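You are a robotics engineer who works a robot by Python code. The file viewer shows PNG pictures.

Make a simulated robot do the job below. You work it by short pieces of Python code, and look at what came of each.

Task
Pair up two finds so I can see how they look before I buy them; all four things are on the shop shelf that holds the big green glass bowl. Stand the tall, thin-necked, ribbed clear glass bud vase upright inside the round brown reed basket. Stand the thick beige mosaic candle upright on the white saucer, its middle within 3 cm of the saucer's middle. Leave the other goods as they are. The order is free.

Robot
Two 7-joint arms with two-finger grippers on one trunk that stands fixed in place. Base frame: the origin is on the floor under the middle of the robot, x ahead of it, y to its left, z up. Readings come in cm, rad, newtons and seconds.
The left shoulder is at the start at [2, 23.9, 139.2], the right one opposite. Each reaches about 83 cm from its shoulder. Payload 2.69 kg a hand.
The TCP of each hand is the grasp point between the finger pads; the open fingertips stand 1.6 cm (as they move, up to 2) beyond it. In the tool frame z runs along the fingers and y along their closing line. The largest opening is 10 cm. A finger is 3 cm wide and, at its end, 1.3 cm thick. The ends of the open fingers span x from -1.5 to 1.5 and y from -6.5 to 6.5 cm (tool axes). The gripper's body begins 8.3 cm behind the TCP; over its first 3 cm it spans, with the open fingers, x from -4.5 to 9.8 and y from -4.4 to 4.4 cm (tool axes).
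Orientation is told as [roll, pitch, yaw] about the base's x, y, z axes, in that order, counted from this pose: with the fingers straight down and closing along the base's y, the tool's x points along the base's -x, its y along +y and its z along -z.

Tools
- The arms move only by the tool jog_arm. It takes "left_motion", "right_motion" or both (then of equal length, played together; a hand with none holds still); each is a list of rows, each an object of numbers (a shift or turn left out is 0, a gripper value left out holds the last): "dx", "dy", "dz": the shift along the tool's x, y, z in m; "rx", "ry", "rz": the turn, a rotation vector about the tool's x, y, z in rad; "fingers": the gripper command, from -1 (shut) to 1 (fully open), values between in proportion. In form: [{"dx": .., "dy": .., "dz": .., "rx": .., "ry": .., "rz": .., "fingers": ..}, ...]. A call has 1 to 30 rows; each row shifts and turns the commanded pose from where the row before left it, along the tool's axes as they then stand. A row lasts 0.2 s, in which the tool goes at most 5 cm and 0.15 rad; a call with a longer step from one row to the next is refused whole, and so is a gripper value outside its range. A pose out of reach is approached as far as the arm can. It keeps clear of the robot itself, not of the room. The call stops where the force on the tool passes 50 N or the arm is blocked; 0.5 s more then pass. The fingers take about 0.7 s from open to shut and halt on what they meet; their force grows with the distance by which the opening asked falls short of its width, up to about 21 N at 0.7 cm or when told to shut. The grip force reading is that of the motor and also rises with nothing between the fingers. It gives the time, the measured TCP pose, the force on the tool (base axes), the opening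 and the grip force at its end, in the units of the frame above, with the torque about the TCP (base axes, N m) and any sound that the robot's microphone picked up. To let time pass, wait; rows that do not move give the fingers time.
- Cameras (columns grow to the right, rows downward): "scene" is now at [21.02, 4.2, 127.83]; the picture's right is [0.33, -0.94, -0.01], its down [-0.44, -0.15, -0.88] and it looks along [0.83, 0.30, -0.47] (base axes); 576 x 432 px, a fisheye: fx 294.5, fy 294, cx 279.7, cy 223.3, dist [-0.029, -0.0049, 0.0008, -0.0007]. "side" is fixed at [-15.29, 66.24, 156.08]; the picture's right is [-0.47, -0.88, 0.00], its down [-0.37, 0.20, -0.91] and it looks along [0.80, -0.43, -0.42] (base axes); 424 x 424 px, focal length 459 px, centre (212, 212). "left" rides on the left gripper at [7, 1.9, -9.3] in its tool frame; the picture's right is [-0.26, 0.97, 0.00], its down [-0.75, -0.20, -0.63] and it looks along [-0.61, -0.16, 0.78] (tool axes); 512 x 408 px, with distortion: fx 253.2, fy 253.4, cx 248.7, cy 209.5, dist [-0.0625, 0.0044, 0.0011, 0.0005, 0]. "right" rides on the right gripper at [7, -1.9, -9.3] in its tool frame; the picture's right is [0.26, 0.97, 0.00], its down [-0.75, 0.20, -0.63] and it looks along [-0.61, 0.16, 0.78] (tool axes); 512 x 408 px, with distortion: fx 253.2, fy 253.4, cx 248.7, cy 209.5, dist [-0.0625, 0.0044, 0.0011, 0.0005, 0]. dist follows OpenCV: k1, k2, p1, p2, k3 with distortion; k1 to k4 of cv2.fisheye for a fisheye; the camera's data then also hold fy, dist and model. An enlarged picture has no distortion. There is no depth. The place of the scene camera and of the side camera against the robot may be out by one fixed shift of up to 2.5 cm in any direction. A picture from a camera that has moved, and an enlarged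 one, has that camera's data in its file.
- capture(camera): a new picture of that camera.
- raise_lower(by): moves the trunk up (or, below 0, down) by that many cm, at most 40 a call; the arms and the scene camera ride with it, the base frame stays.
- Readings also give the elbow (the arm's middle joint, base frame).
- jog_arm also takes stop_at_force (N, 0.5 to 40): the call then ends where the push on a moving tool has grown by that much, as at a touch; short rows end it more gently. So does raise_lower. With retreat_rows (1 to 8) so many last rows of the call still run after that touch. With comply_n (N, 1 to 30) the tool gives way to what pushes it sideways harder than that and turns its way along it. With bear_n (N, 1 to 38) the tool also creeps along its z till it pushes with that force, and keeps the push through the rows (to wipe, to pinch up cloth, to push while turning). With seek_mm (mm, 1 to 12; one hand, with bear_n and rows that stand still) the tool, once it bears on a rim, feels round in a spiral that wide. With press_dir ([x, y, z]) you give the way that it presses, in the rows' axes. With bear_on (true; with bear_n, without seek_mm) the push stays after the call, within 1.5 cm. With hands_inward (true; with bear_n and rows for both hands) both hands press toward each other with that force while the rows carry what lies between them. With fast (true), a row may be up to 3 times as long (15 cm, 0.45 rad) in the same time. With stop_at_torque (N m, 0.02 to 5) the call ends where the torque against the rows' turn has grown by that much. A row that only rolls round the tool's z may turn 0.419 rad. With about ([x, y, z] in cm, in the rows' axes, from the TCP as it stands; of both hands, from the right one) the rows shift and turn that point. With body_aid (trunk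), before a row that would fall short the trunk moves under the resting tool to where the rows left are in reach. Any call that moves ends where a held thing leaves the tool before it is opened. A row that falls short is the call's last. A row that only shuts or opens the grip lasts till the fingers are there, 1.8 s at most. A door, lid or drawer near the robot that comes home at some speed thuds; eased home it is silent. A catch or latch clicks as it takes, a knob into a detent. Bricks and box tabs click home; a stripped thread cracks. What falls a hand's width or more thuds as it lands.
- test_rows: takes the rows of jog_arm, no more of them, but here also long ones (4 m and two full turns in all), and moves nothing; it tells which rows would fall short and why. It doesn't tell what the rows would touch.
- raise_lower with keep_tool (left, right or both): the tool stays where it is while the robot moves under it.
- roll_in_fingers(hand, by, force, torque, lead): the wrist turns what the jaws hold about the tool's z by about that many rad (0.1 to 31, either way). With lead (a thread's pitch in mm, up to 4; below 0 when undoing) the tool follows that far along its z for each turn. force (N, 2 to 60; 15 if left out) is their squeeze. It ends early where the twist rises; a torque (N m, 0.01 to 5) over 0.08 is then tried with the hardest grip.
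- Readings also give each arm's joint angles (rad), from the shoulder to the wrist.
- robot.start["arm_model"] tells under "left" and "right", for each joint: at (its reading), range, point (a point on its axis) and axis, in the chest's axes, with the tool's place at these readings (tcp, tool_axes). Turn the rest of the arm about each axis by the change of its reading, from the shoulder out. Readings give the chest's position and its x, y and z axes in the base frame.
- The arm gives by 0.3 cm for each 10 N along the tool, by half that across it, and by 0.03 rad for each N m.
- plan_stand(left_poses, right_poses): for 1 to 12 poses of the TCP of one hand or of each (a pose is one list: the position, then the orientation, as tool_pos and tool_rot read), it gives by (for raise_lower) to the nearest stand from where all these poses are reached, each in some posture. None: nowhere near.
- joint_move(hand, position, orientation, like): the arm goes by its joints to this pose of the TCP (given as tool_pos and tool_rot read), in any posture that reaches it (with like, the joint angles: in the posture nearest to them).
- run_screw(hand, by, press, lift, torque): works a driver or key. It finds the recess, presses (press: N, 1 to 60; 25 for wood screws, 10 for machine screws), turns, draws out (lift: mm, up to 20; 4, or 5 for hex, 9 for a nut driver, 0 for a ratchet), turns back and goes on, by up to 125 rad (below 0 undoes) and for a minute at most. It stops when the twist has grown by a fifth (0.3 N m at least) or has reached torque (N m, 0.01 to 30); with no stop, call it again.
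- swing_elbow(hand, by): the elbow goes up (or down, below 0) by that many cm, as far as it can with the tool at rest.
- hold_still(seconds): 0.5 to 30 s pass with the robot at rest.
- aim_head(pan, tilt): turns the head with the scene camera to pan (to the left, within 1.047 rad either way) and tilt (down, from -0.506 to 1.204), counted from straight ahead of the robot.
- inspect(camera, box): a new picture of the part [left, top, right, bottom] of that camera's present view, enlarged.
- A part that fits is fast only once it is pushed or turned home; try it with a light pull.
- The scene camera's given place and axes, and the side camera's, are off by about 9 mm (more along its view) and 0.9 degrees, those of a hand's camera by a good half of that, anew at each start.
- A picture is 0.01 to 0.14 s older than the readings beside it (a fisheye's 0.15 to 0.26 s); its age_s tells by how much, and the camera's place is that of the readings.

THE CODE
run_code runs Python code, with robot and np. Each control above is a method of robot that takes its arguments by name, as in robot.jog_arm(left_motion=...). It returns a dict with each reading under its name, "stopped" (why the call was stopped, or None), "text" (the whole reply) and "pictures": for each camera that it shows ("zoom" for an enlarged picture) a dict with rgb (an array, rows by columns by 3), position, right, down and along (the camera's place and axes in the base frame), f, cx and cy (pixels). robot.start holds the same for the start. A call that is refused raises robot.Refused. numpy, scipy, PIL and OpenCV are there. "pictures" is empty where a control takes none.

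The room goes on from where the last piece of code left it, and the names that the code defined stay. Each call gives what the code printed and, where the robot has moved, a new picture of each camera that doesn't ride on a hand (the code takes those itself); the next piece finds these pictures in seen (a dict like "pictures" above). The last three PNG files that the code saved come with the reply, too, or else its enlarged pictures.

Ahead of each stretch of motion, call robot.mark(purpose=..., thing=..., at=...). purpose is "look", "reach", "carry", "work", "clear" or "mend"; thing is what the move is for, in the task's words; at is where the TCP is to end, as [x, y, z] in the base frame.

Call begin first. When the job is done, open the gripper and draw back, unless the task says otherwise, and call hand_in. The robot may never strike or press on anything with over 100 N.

Request:
begin()

```text
The code runs in /workdir/runs/start0.
time: 0.0
left_tool_pos: [36.82, 46.83, 141.0]
left_tool_rot: [-0.003, -0.001, -0.002]
left_wrist_force: [0.8, -0.1, 0.0]
left_ft_torque: [0.01, -0.01, 0.01]
left_gripper_width: 10.0
left_gripper_force: 0.1
left_joint angles: [2.754, -0.073, -0.883, 1.693, 0.377, -1.26, -0.953]
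left_elbow: [15.72, 23.68, 168.33]
right_tool_pos: [42.97, -0.2, 132.72]
right_tool_rot: [-0.002, 0.001, 0.0]
right_wrist_force: [-0.7, -0.3, -0.6]
right_ft_torque: [-0.01, -0.01, 0.01]
right_gripper_width: 9.99
right_gripper_force: 0.0
right_joint angles: [2.4, 0.098, 0.976, 1.599, 2.435, 1.218, -2.063]
right_elbow: [25.14, -24.63, 161.88]
trunk travel left (down, up): [-61.9, 7.1]
chest position: [2.36, 0.07, 139.17]
chest axes: [[0.9999, -0.0003, -0.0173], [0.0003, 1.0, 0.0], [0.0173, 0.0, 0.9999]]
head pan, tilt: [0.342, 0.468]
at 0 s; pictures: scene, side
```

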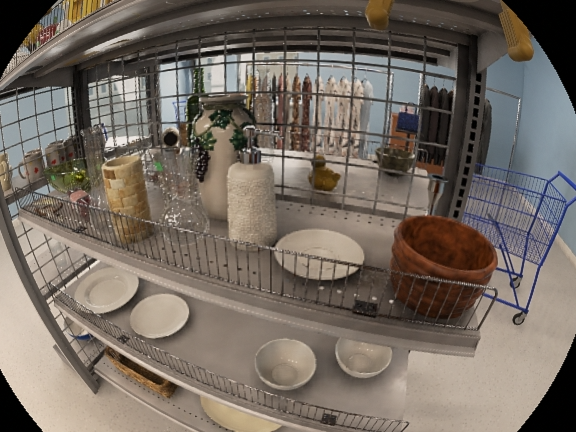

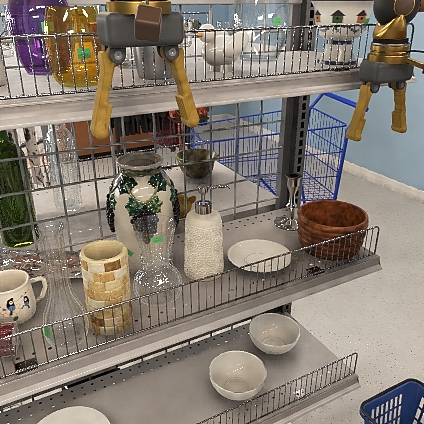

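```python
import json
print({k:v for k,v in robot.start.items() if k not in('pictures','text')})
for k,p in robot.start['pictures'].items():
    print(k,{a:b for a,b in p.items() if a!='rgb'})
from PIL import Image
r1=robot.inspect(camera='scene',box=[0,80,240,280])
r2=robot.inspect(camera='side',box=[0,180,212,392])
r3=robot.inspect(camera='side',box=[200,140,400,340])
for i,r in enumerate([r1,r2,r3]):
    p=r['pictures']['zoom']; print({a:b for a,b in p.items() if a!='rgb'}, p['rgb'].shape)
```

```text
{'stopped': None, 'time': 0.0, 'left_tool_pos': [36.82, 46.83, 141.0], 'left_tool_rot': [-0.003, -0.001, -0.002], 'left_wrist_force': [0.8, -0.1, 0.0], 'left_ft_torque': [0.01, -0.01, 0.01], 'left_gripper_width': 10.0, 'left_gripper_force': 0.1, 'left_joint angles': [2.754, -0.073, -0.883, 1.693, 0.377, -1.26, -0.953], 'left_elbow': [15.72, 23.68, 168.33], 'right_tool_pos': [42.97, -0.2, 132.72], 'right_tool_rot': [-0.002, 0.001, 0.0], 'right_wrist_force': [-0.7, -0.3, -0.6], 'right_ft_torque': [-0.01, -0.01, 0.01], 'right_gripper_width': 9.99, 'right_gripper_force': 0.0, 'right_joint angles': [2.4, 0.098, 0.976, 1.599, 2.435, 1.218, -2.063], 'right_elbow': [25.14, -24.63, 161.88], 'trunk travel left (down, up)': [-61.9, 7.1], 'chest position': [2.36, 0.07, 139.17], 'chest axes': [[0.9999, -0.0003, -0.0173], [0.0003, 1.0, 0.0], [0.0173, 0.0, 0.9999]], 'head pan, tilt': [0.342, 0.468], 'arm_model': {'left': {'at': [2.75396, -0.07383, -0.88366, 1.69314, 0.37647, -1.26013, -0.95208], 'range': [[-1.15192, 2.96706], [-0.40143, 2.56563], [-2.56563, 2.56563], [0.03491, 2.51327], [-2.86234, 2.86234], [-2.00713, 2.00713], [-3.00197, 3.00197]], 'point': [[-0.41, 16.97, 0.04], [-0.41, 23.88, 0.04], [3.08, 23.16, 9.03], [13.04, 23.78, 29.49], [19.69, 31.21, 29.41], [31.09, 46.88, 23.57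], [31.28, 46.86, 18.07]], 'axis': [[0.0, -1.0, 0.0], [-0.9322, 0.0, 0.362], [-0.361, 0.0738, -0.9296], [-0.7037, 0.6326, 0.3235], [-0.5633, -0.7742, 0.2886], [0.8136, -0.5806, 0.0304], [-0.035, 0.0032, 0.9994]], 'slides': [False, False, False, False, False, False, False], 'tcp': [31.8, 46.81, 3.08], 'tool_axes': [[-0.9994, 0.0008, -0.035], [0.001, 1.0, -0.0031], [0.035, -0.0032, -0.9994]]}, 'right': {'at': [2.39983, 0.09704, 0.97546, 1.59872, 2.43491, 1.21754, -2.0628], 'range': [[-1.15192, 2.96706], [-0.40143, 2.56563], [-2.56563, 2.56563], [0.03491, 2.51327], [-2.86234, 2.86234], [-2.00713, 2.00713], [-3.00197, 3.00197]], 'point': [[-0.41, -16.98, 0.04], [-0.41, -23.89, 0.04], [5.97, -24.82, 7.25], [22.26, -24.57, 23.14], [28.58, -16.92, 22.16], [37.78, -0.2, 15.43], [37.96, -0.2, 9.93]], 'axis': [[0.0, -1.0, 0.0], [0.7488, 0.0, -0.6628], [0.6597, -0.0969, 0.7453], [-0.5839, 0.5582, 0.5894], [0.4545, 0.8264, -0.3323], [-0.8809, 0.4724, -0.0299], [0.0331, -0.0015, -0.9995]], 'slides': [False, False, False, False, False, False, False], 'tcp': [38.46, -0.23, -5.06], 'tool_axes': [[-0.9995, 0.0001, -0.0331], [0.0002, 1.0, -0.0015], [0.0331, -0.0015, -0.9995]]}}}
scene {'position': array([ 21.02,   4.2 , 127.83]), 'right': array([ 0.3346, -0.9424, -0.0057]), 'down': array([-0.4408, -0.1511, -0.8848]), 'along': array([ 0.8329,  0.2986, -0.4659]), 'f': 294.5, 'cx': 279.7, 'cy': 223.3, 'fy': 294.0, 'dist': array([-0.029 , -0.0049,  0.0008, -0.0007]), 'model': 'fisheye', 'age_s': 0.236}
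right {'position': array([ 36.09,  -2.06, 141.99]), 'right': array([-0.2576,  0.9663, -0.0011]), 'down': array([0.7506, 0.2008, 0.6296]), 'along': array([ 0.6085,  0.1613, -0.777 ]), 'f': 253.2, 'cx': 248.7, 'cy': 209.5, 'fy': 253.4, 'dist': array([-0.0625,  0.0044,  0.0011,  0.0005,  0.    ]), 'model': 'radial', 'age_s': 0.023}
left {'position': array([ 29.67,  48.58, 150.33]), 'right': array([ 0.2585,  0.966 , -0.0027]), 'down': array([ 0.75  , -0.1988,  0.6308]), 'along': array([ 0.6089, -0.1651, -0.7759]), 'f': 253.2, 'cx': 248.7, 'cy': 209.5, 'fy': 253.4, 'dist': array([-0.0625,  0.0044,  0.0011,  0.0005,  0.    ]), 'model': 'radial', 'age_s': 0.034}
side {'position': array([-15.29,  66.24, 156.08]), 'right': array([-0.4739, -0.8806,  0.    ]), 'down': array([-0.3713,  0.1998, -0.9068]), 'along': array([ 0.7985, -0.4297, -0.4216]), 'f': 458.7, 'cx': 212.0, 'cy': 212.0, 'age_s': 0.054}
{'position': array([ 21.02,   4.2 , 127.83]), 'right': array([ 0.3346, -0.9424, -0.0057]), 'down': array([-0.4408, -0.1511, -0.8848]), 'along': array([ 0.8329,  0.2986, -0.4659]), 'f': 341.8, 'cx': 622.5, 'cy': 394.3, 'age_s': 0.236} (576, 576, 3)
{'position': array([-15.29,  66.24, 156.08]), 'right': array([-0.4739, -0.8806,  0.    ]), 'down': array([-0.3713,  0.1998, -0.9068]), 'along': array([ 0.7985, -0.4297, -0.4216]), 'f': 917.4, 'cx': 424.0, 'cy': 64.0, 'age_s': 0.054} (424, 424, 3)
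{'position': array([-15.29,  66.24, 156.08]), 'right': array([-0.4739, -0.8806,  0.    ]), 'down': array([-0.3713,  0.1998, -0.9068]), 'along': array([ 0.7985, -0.4297, -0.4216]), 'f': 972.4, 'cx': 25.4, 'cy': 152.6, 'age_s': 0.054} (424, 424, 3)
at 0 s; pictures: 002_zoom.png, 003_zoom.png, 004_zoom.png
```

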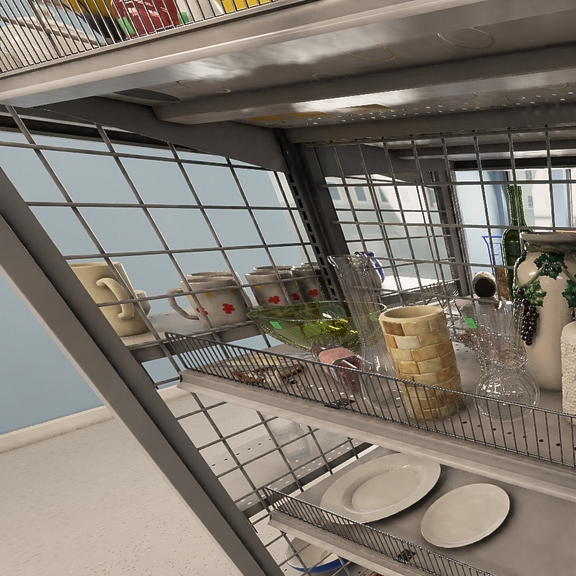

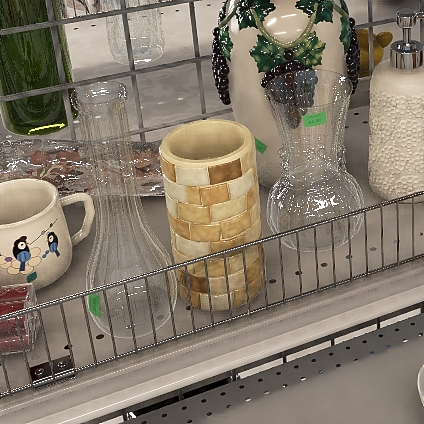

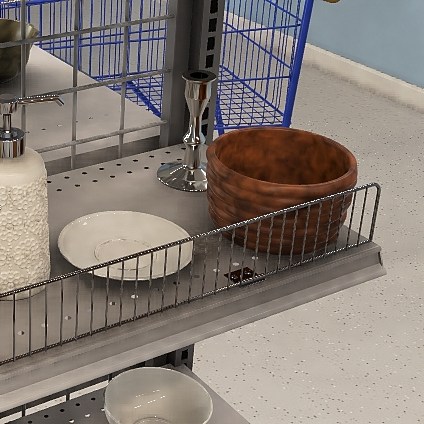

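```python
import cv2
from scipy.spatial.transform import Rotation as Rot
def ray(p,u,v):
    f=p['f']; fy=p.get('fy',f); K=np.array([[f,0,p['cx']],[0,fy,p['cy']],[0,0,1.]])
    pts=np.array([[[u,v]]],float)
    if p.get('model')=='fisheye':
        x,y=cv2.fisheye.undistortPoints(pts,K,np.array(p['dist']))[0,0]
    elif p.get('model')=='radial':
        x,y=cv2.undistortPoints(pts,K,np.array(p['dist']))[0,0]
    else:
        x,y=(u-p['cx'])/f,(v-p['cy'])/fy
    d=x*np.array(p['right'])+y*np.array(p['down'])+np.array(p['along'])
    return np.array(p['position'],float),d/np.linalg.norm(d)
def proj(p,P):
    P=np.atleast_2d(np.array(P,float))-p['position']
    C=np.stack([P@p['right'],P@p['down'],P@p['along']],1)
    f=p['f']; fy=p.get('fy',f); K=np.array([[f,0,p['cx']],[0,fy,p['cy']],[0,0,1.]])
    if p.get('model')=='fisheye':
        return cv2.fisheye.projectPoints(C[None],np.zeros(3),np.zeros(3),K,np.array(p['dist']))[0][0]
    d=np.array(p['dist']) if p.get('model')=='radial' else np.zeros(5)
    return cv2.projectPoints(C,np.zeros(3),np.zeros(3),K,d)[0][:,0]
def tri(*rays):
    A=np.zeros((3,3));b=np.zeros(3)
    for o,d in rays:
        M=np.eye(3)-np.outer(d,d);A+=M;b+=M@o
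    P=np.linalg.solve(A,b)
    return P.round(2),[round(float(np.linalg.norm(np.cross(P-o,d))),2) for o,d in rays]
def onz(r,z):
    o,d=r; return (o+d*(z-o[2])/d[2]).round(2)
def save(p,name,s=2):
    im=Image.fromarray(p['rgb'] if isinstance(p,dict) else p); im=im.resize((int(im.width*s),int(im.height*s)),Image.LANCZOS); im.save(name)
S0=robot.start['pictures']
save(S0['left'],'l.png');save(S0['right'],'r.png');save(S0['scene'],'s.png')
```

```text
at 0 s; pictures: l.png, r.png, s.png
```

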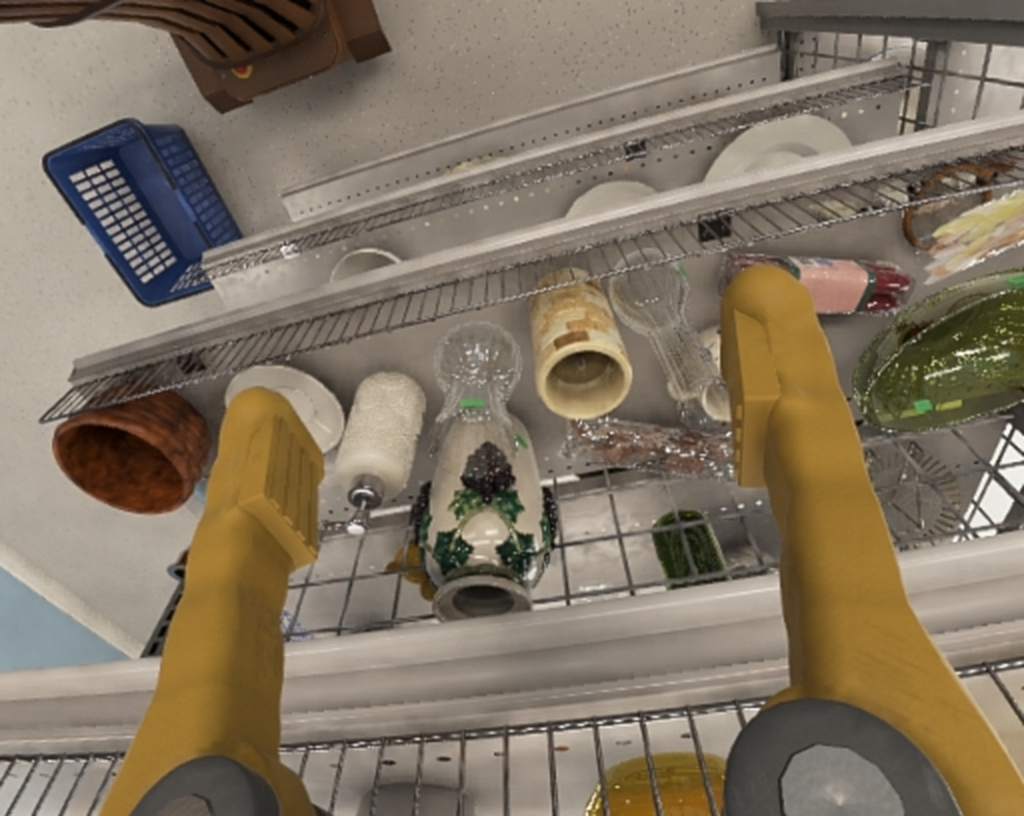

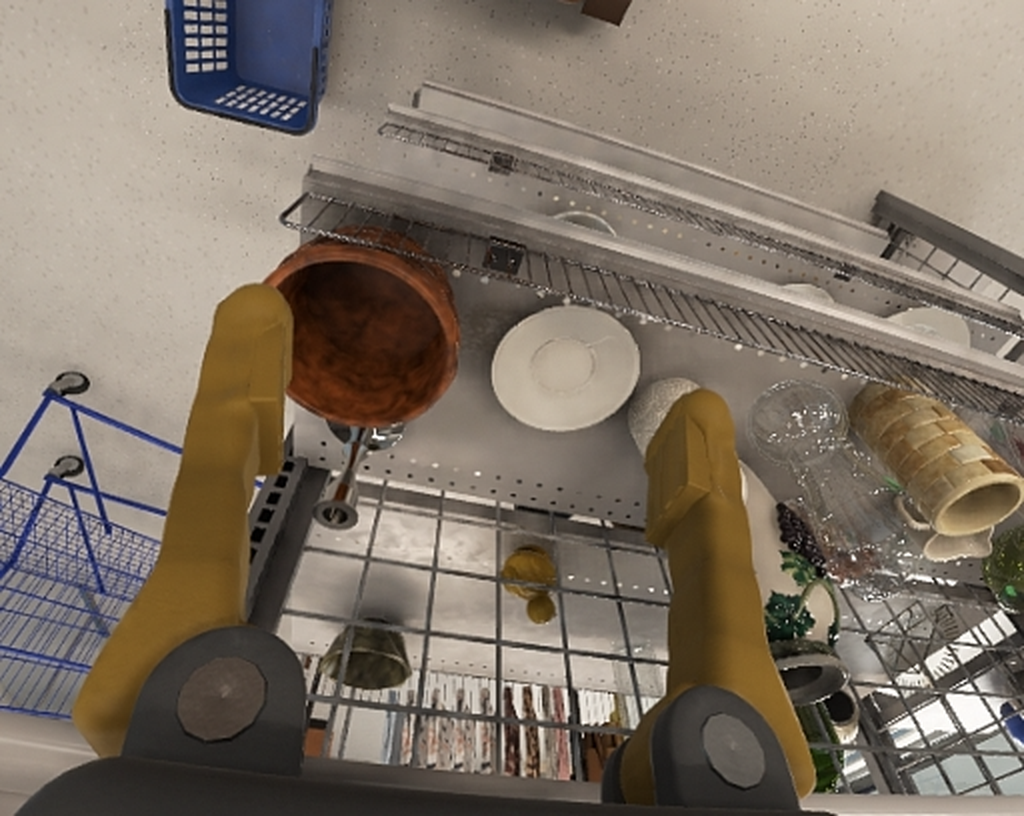

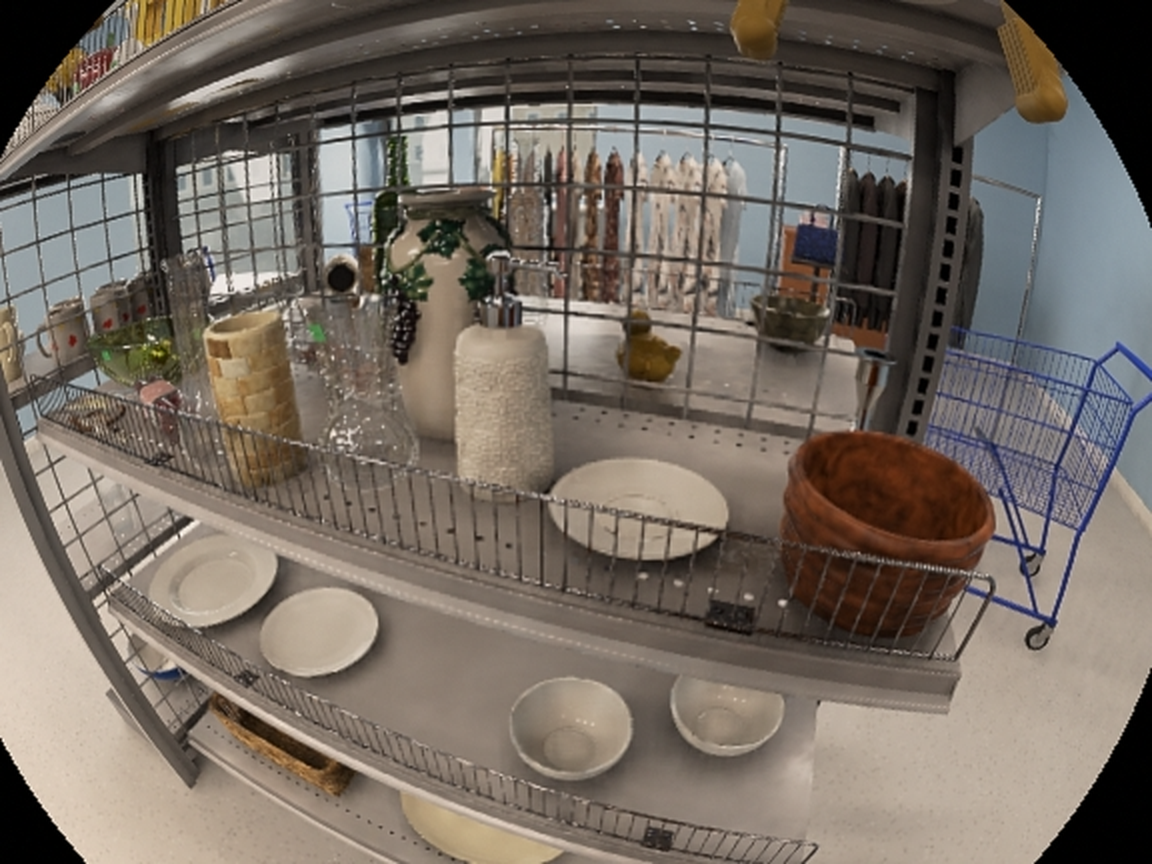

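```python
Z={}
def zoom(name,cam,box,s=2):
    p=robot.inspect(camera=cam,box=box)['pictures']['zoom']; Z[name]=p; save(p,name+'.png',s); print(name,p['rgb'].shape); return p
zoom('l1','left',[250,100,390,240]); zoom('r1','right',[120,80,340,260]); zoom('r2','right',[370,170,512,312])
```

```text
l1 (410, 512, 3)
r1 (410, 512, 3)
r2 (410, 512, 3)
at 0 s; pictures: l1.png, r1.png, r2.png
```

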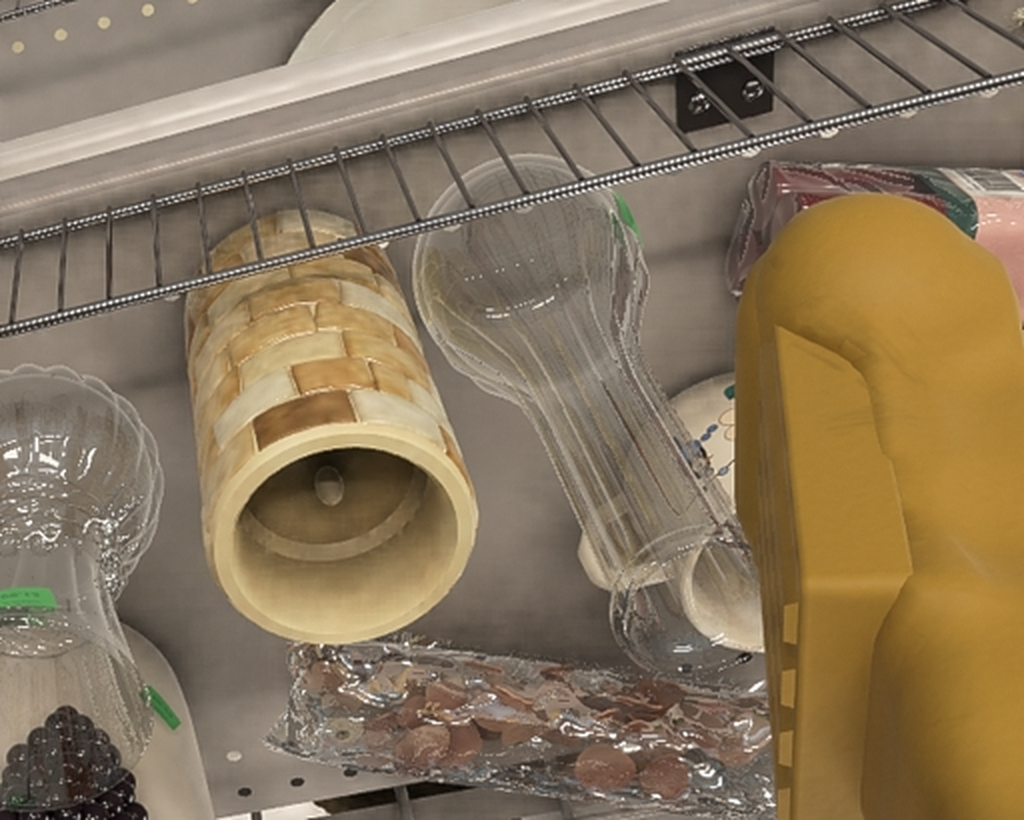

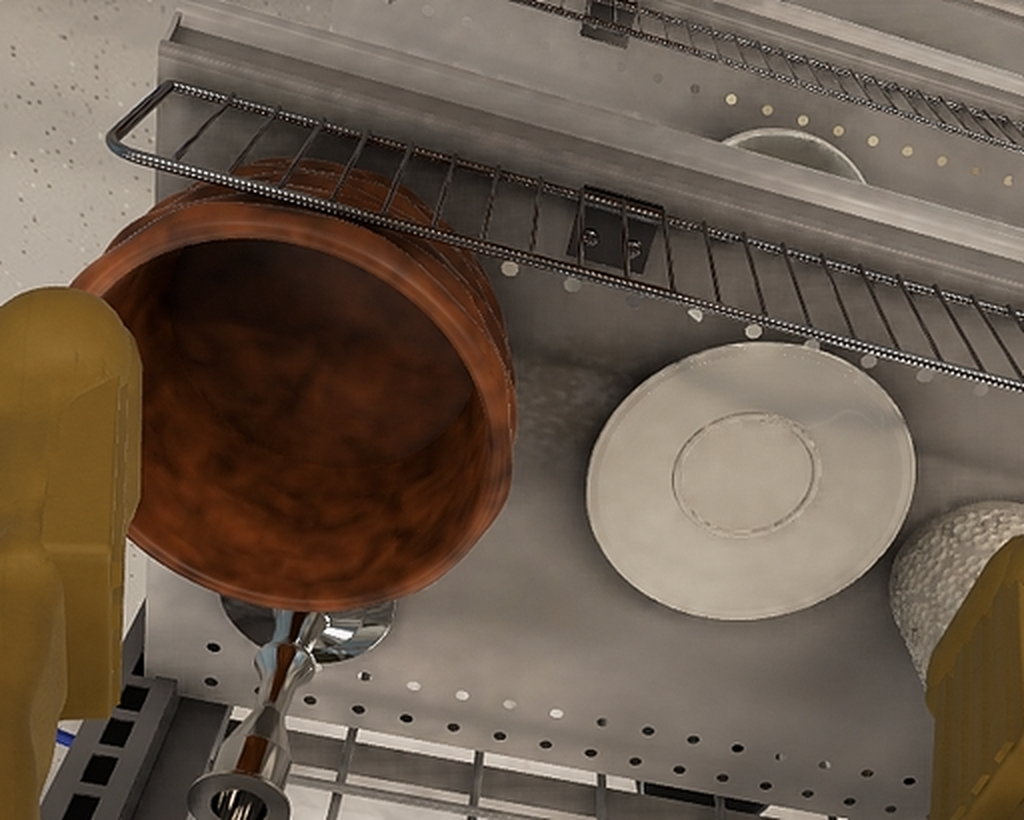

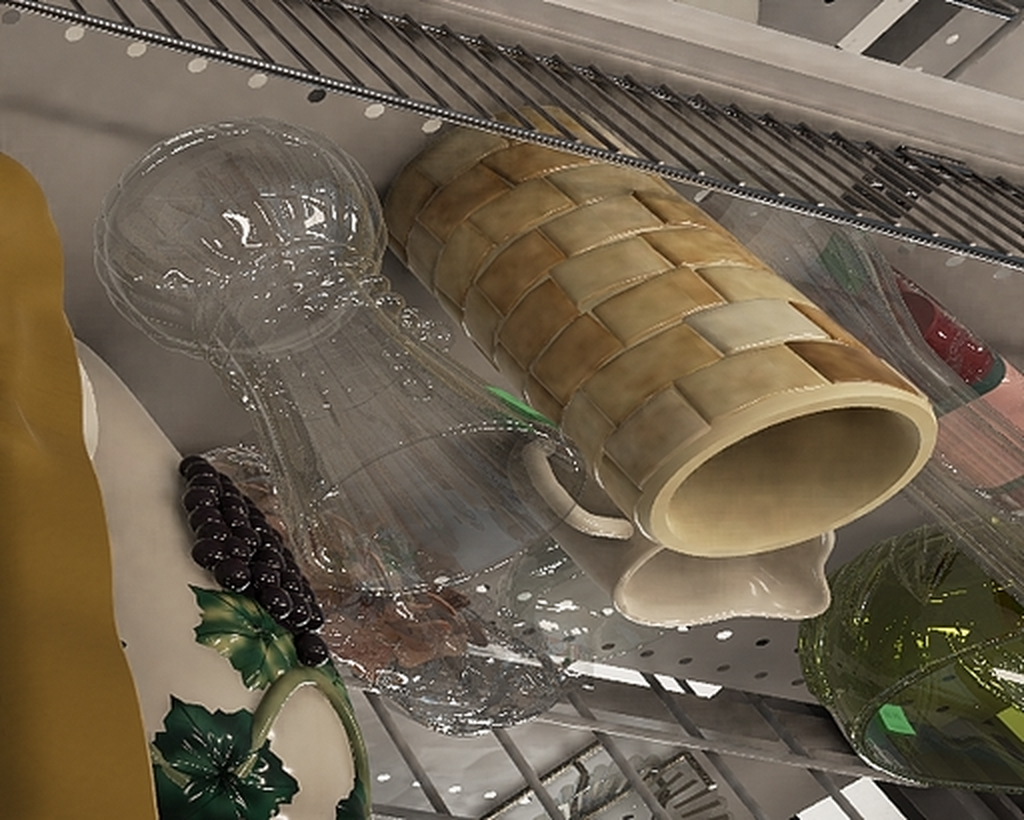

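```python
zoom('d1','side',[25,205,165,345],2.5); zoom('d2','side',[220,160,390,330],2.5); zoom('s1','scene',[60,115,170,255],2)
```

```text
d1 (424, 424, 3)
d2 (424, 424, 3)
s1 (576, 576, 3)
at 0 s; pictures: d1.png, d2.png, s1.png
```

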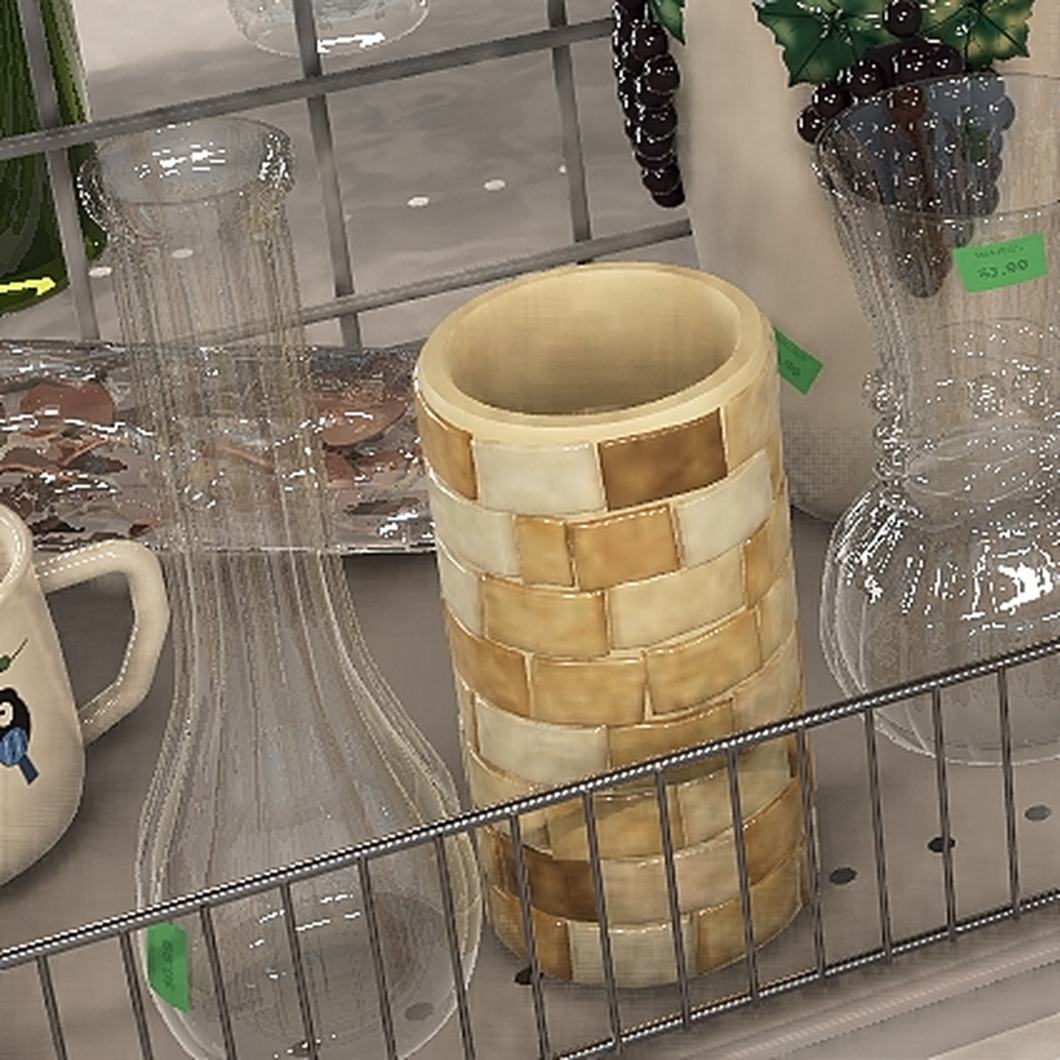

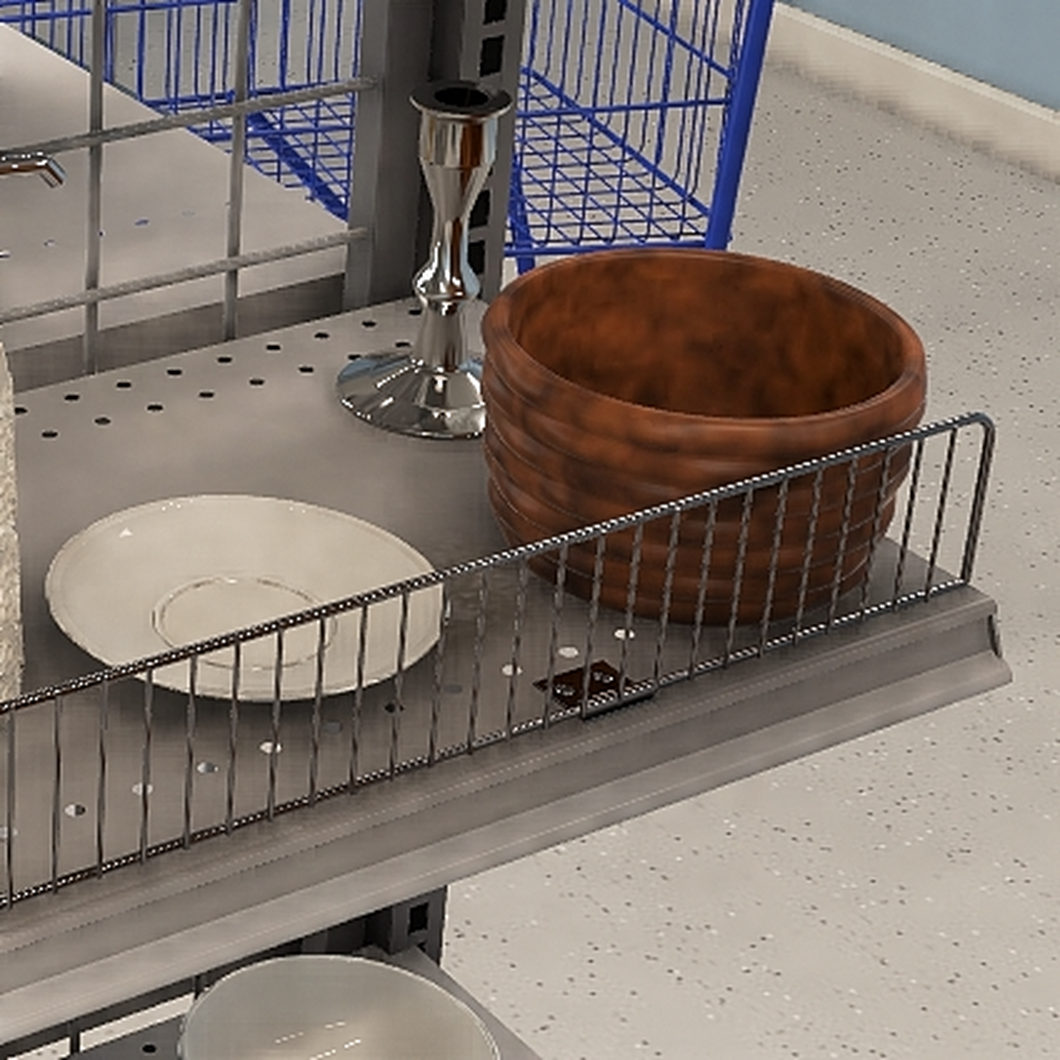

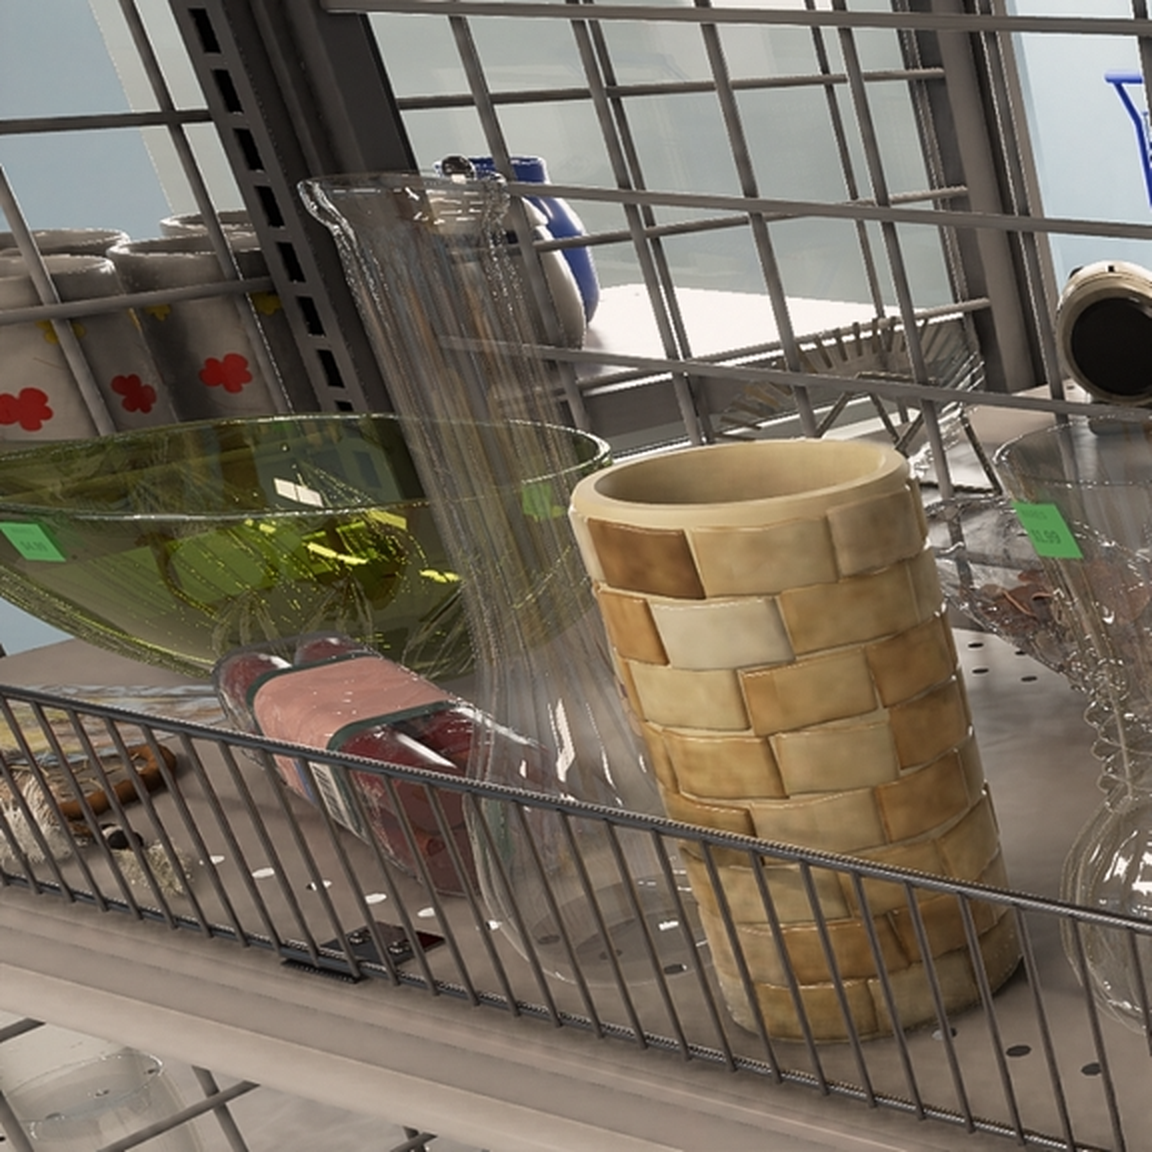

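```python
SC={'l1':2,'r1':2,'r2':2,'d1':2.5,'d2':2.5,'s1':2}
for k in ['left','right','scene','side']: Z[k]=S0[k]; SC[k]=2
SC['side']=1
def R_(n,u,v):
    s=SC.get(n,2); return ray(Z[n],(u+.5)/s-.5,(v+.5)/s-.5)
print('candle top')
a=[R_('l1',343,535),R_('r2',793,471),R_('d1',592,345),R_('s1',742,478)]
print(tri(*a),tri(a[0],a[1]),tri(a[2],a[3]))
print('brown tile top right corner (as seen from front)')
a=[R_('l1',253,420),R_('r2',785,345),R_('d1',727,478),R_('s1',703,597)]
print(tri(*a),tri(a[0],a[1]),tri(a[2],a[3]))
print('vase top')
a=[R_('l1',692,603),R_('d1',187,162),R_('s1',405,188)]
print(tri(*a),tri(a[0],a[1]),tri(a[0],a[2]))
print('saucer well')
a=[R_('r1',746,474),R_('d2',245,622),R_('scene',641,515)]
print(tri(*a),tri(a[0],a[1]),tri(a[0],a[2]))
print('screws R')
a=[R_('r1',612,243),R_('d2',583,684),R_('scene',730,613),R_('left',190,362)]
print(tri(*a),tri(a[0],a[3]))
print('screws L')
a=[R_('l1',725,97),R_('s1',380,942)]
print(tri(*a))
print('rail end top')
a=[R_('r1',112,140),R_('d2',988,420),R_('scene',991,580),R_('left',41,419)]
print(tri(*a),tri(a[0],a[3]))
zoom('s2','scene',[260,200,400,340]); zoom('s3','scene',[370,170,520,360]); zoom('l2','left',[10,150,190,290])
```

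```text
candle top
(array([ 56.71,  49.12, 114.52]), [0.9, 1.22, 0.81, 1.0]) (array([ 56.98,  49.36, 112.9 ]), [0.14, 0.14]) (array([ 57.11,  49.46, 115.29]), [0.14, 0.14])
brown tile top right corner (as seen from front)
(array([ 53.26,  47.21, 112.41]), [0.86, 1.14, 0.59, 0.99]) (array([ 53.52,  47.34, 110.86]), [0.28, 0.28]) (array([ 53.43,  47.56, 113.15]), [0.21, 0.21])
vase top
(array([ 55.5 ,  57.46, 122.36]), [1.03, 0.58, 0.78]) (array([ 54.25,  57.57, 122.85]), [0.66, 0.66]) (array([ 55.05,  56.85, 122.43]), [0.81, 0.81])
saucer well
(array([61.59, 11.62, 99.74]), [0.67, 0.59, 0.15]) (array([61.56, 11.67, 99.67]), [0.63, 0.63]) (array([ 60.37,  11.15, 100.67]), [0.17, 0.17])
screws R
(array([52.27,  2.97, 99.24]), [0.28, 0.76, 0.2, 0.91]) (array([52.24,  2.78, 98.32]), [0.45, 0.45])
screws L
(array([ 51.66,  64.82, 100.52]), [0.54, 0.54])
rail end top
(array([ 50.38, -13.68, 106.88]), [0.1, 0.74, 0.42, 0.78]) (array([ 50.6 , -14.08, 105.71]), [0.14, 0.14])
s2 (576, 576, 3)
s3 (576, 576, 3)
l2 (410, 512, 3)
at 0 s; pictures: s2.png, s3.png, l2.png
```

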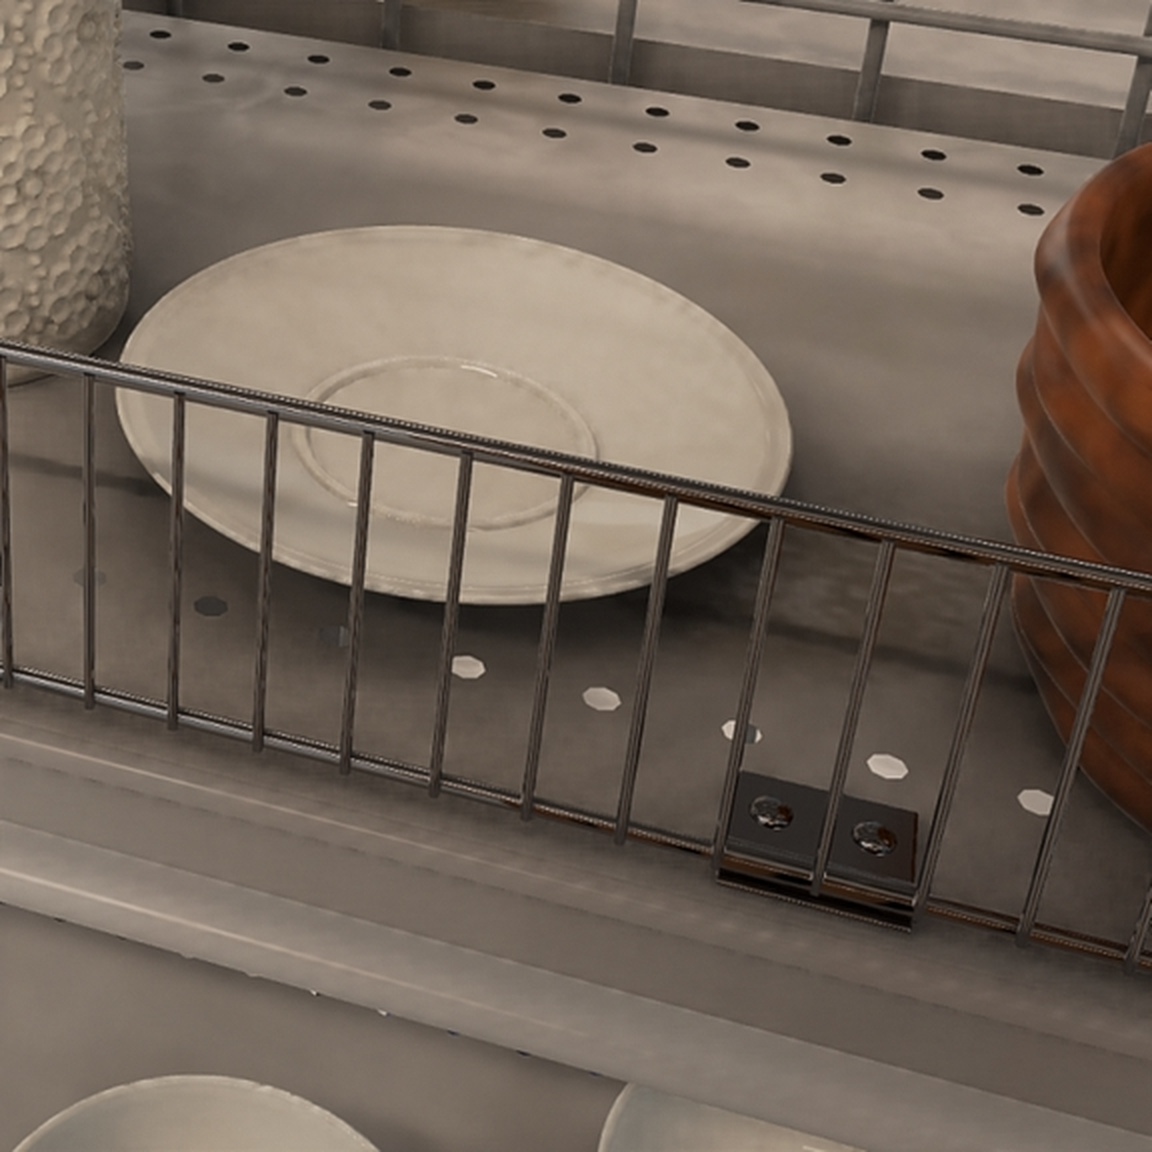

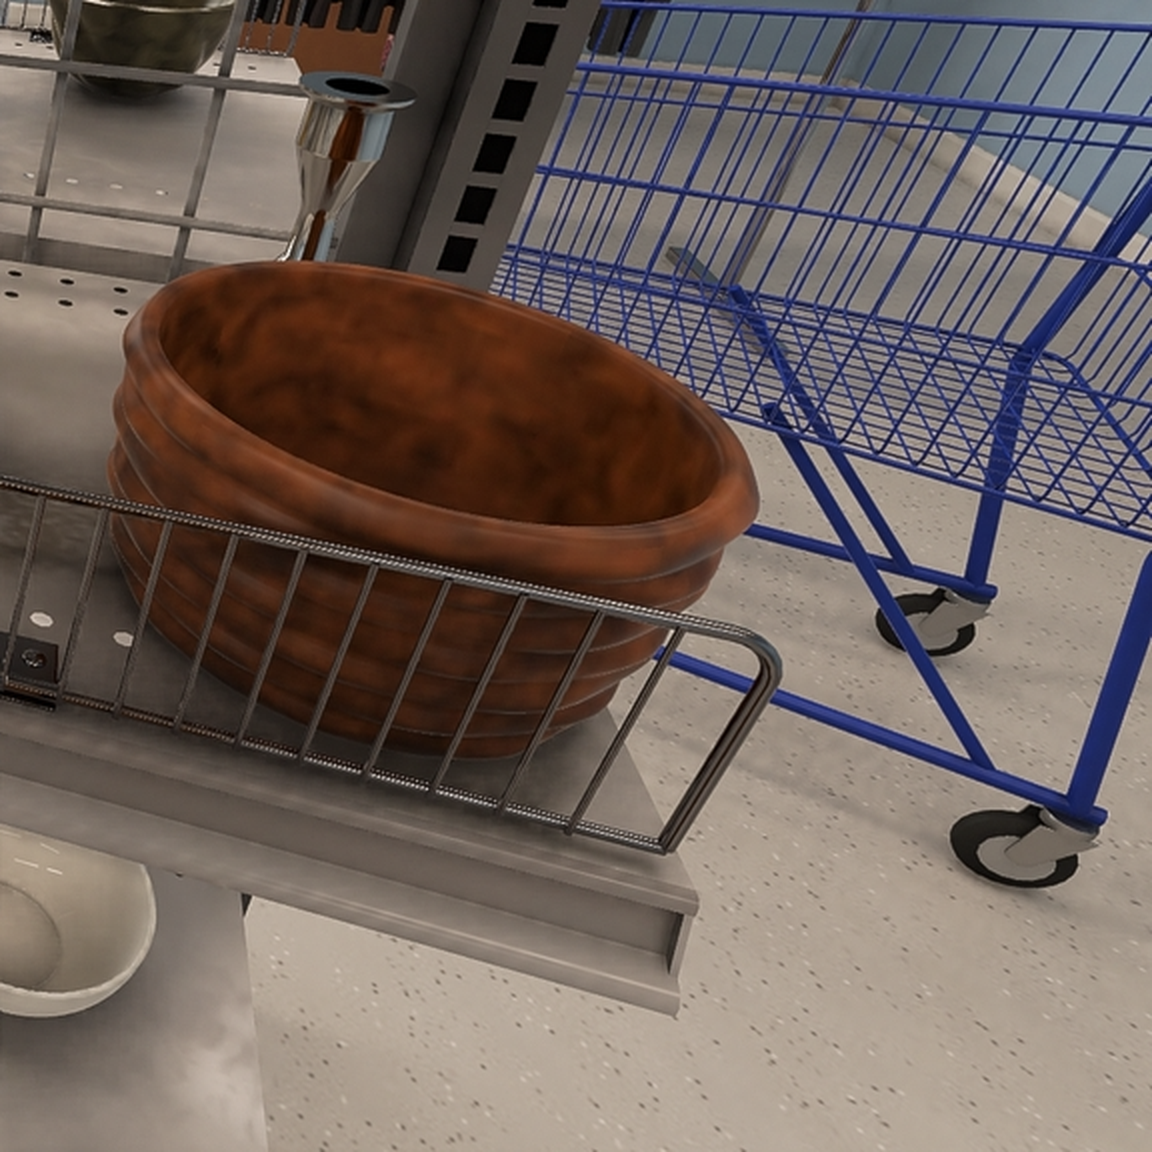

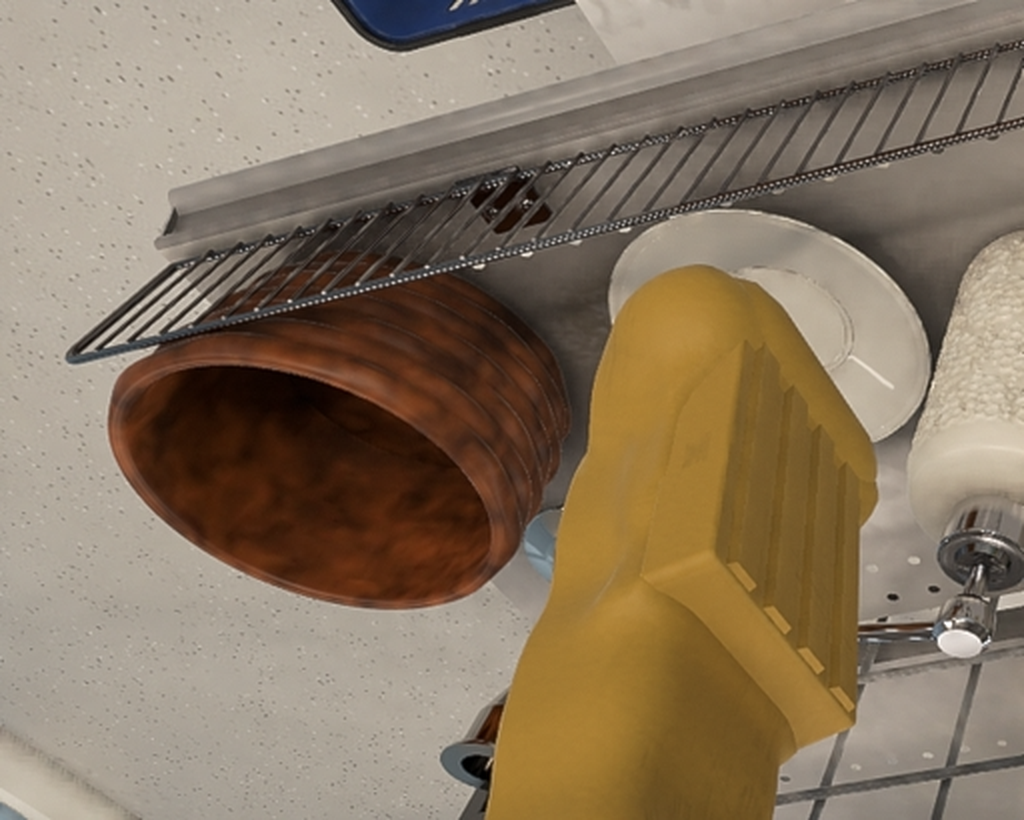

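```python
zoom('d3','side',[0,0,424,424],2.5); SC['d3']=2.5; zoom('s4','scene',[330,0,560,140]); zoom('d4','side',[110,130,270,290],2.5); SC['d4']=2.5
```

```text
d3 (424, 424, 3)
s4 (576, 576, 3)
d4 (424, 424, 3)
at 0 s; pictures: d3.png, s4.png, d4.png
```

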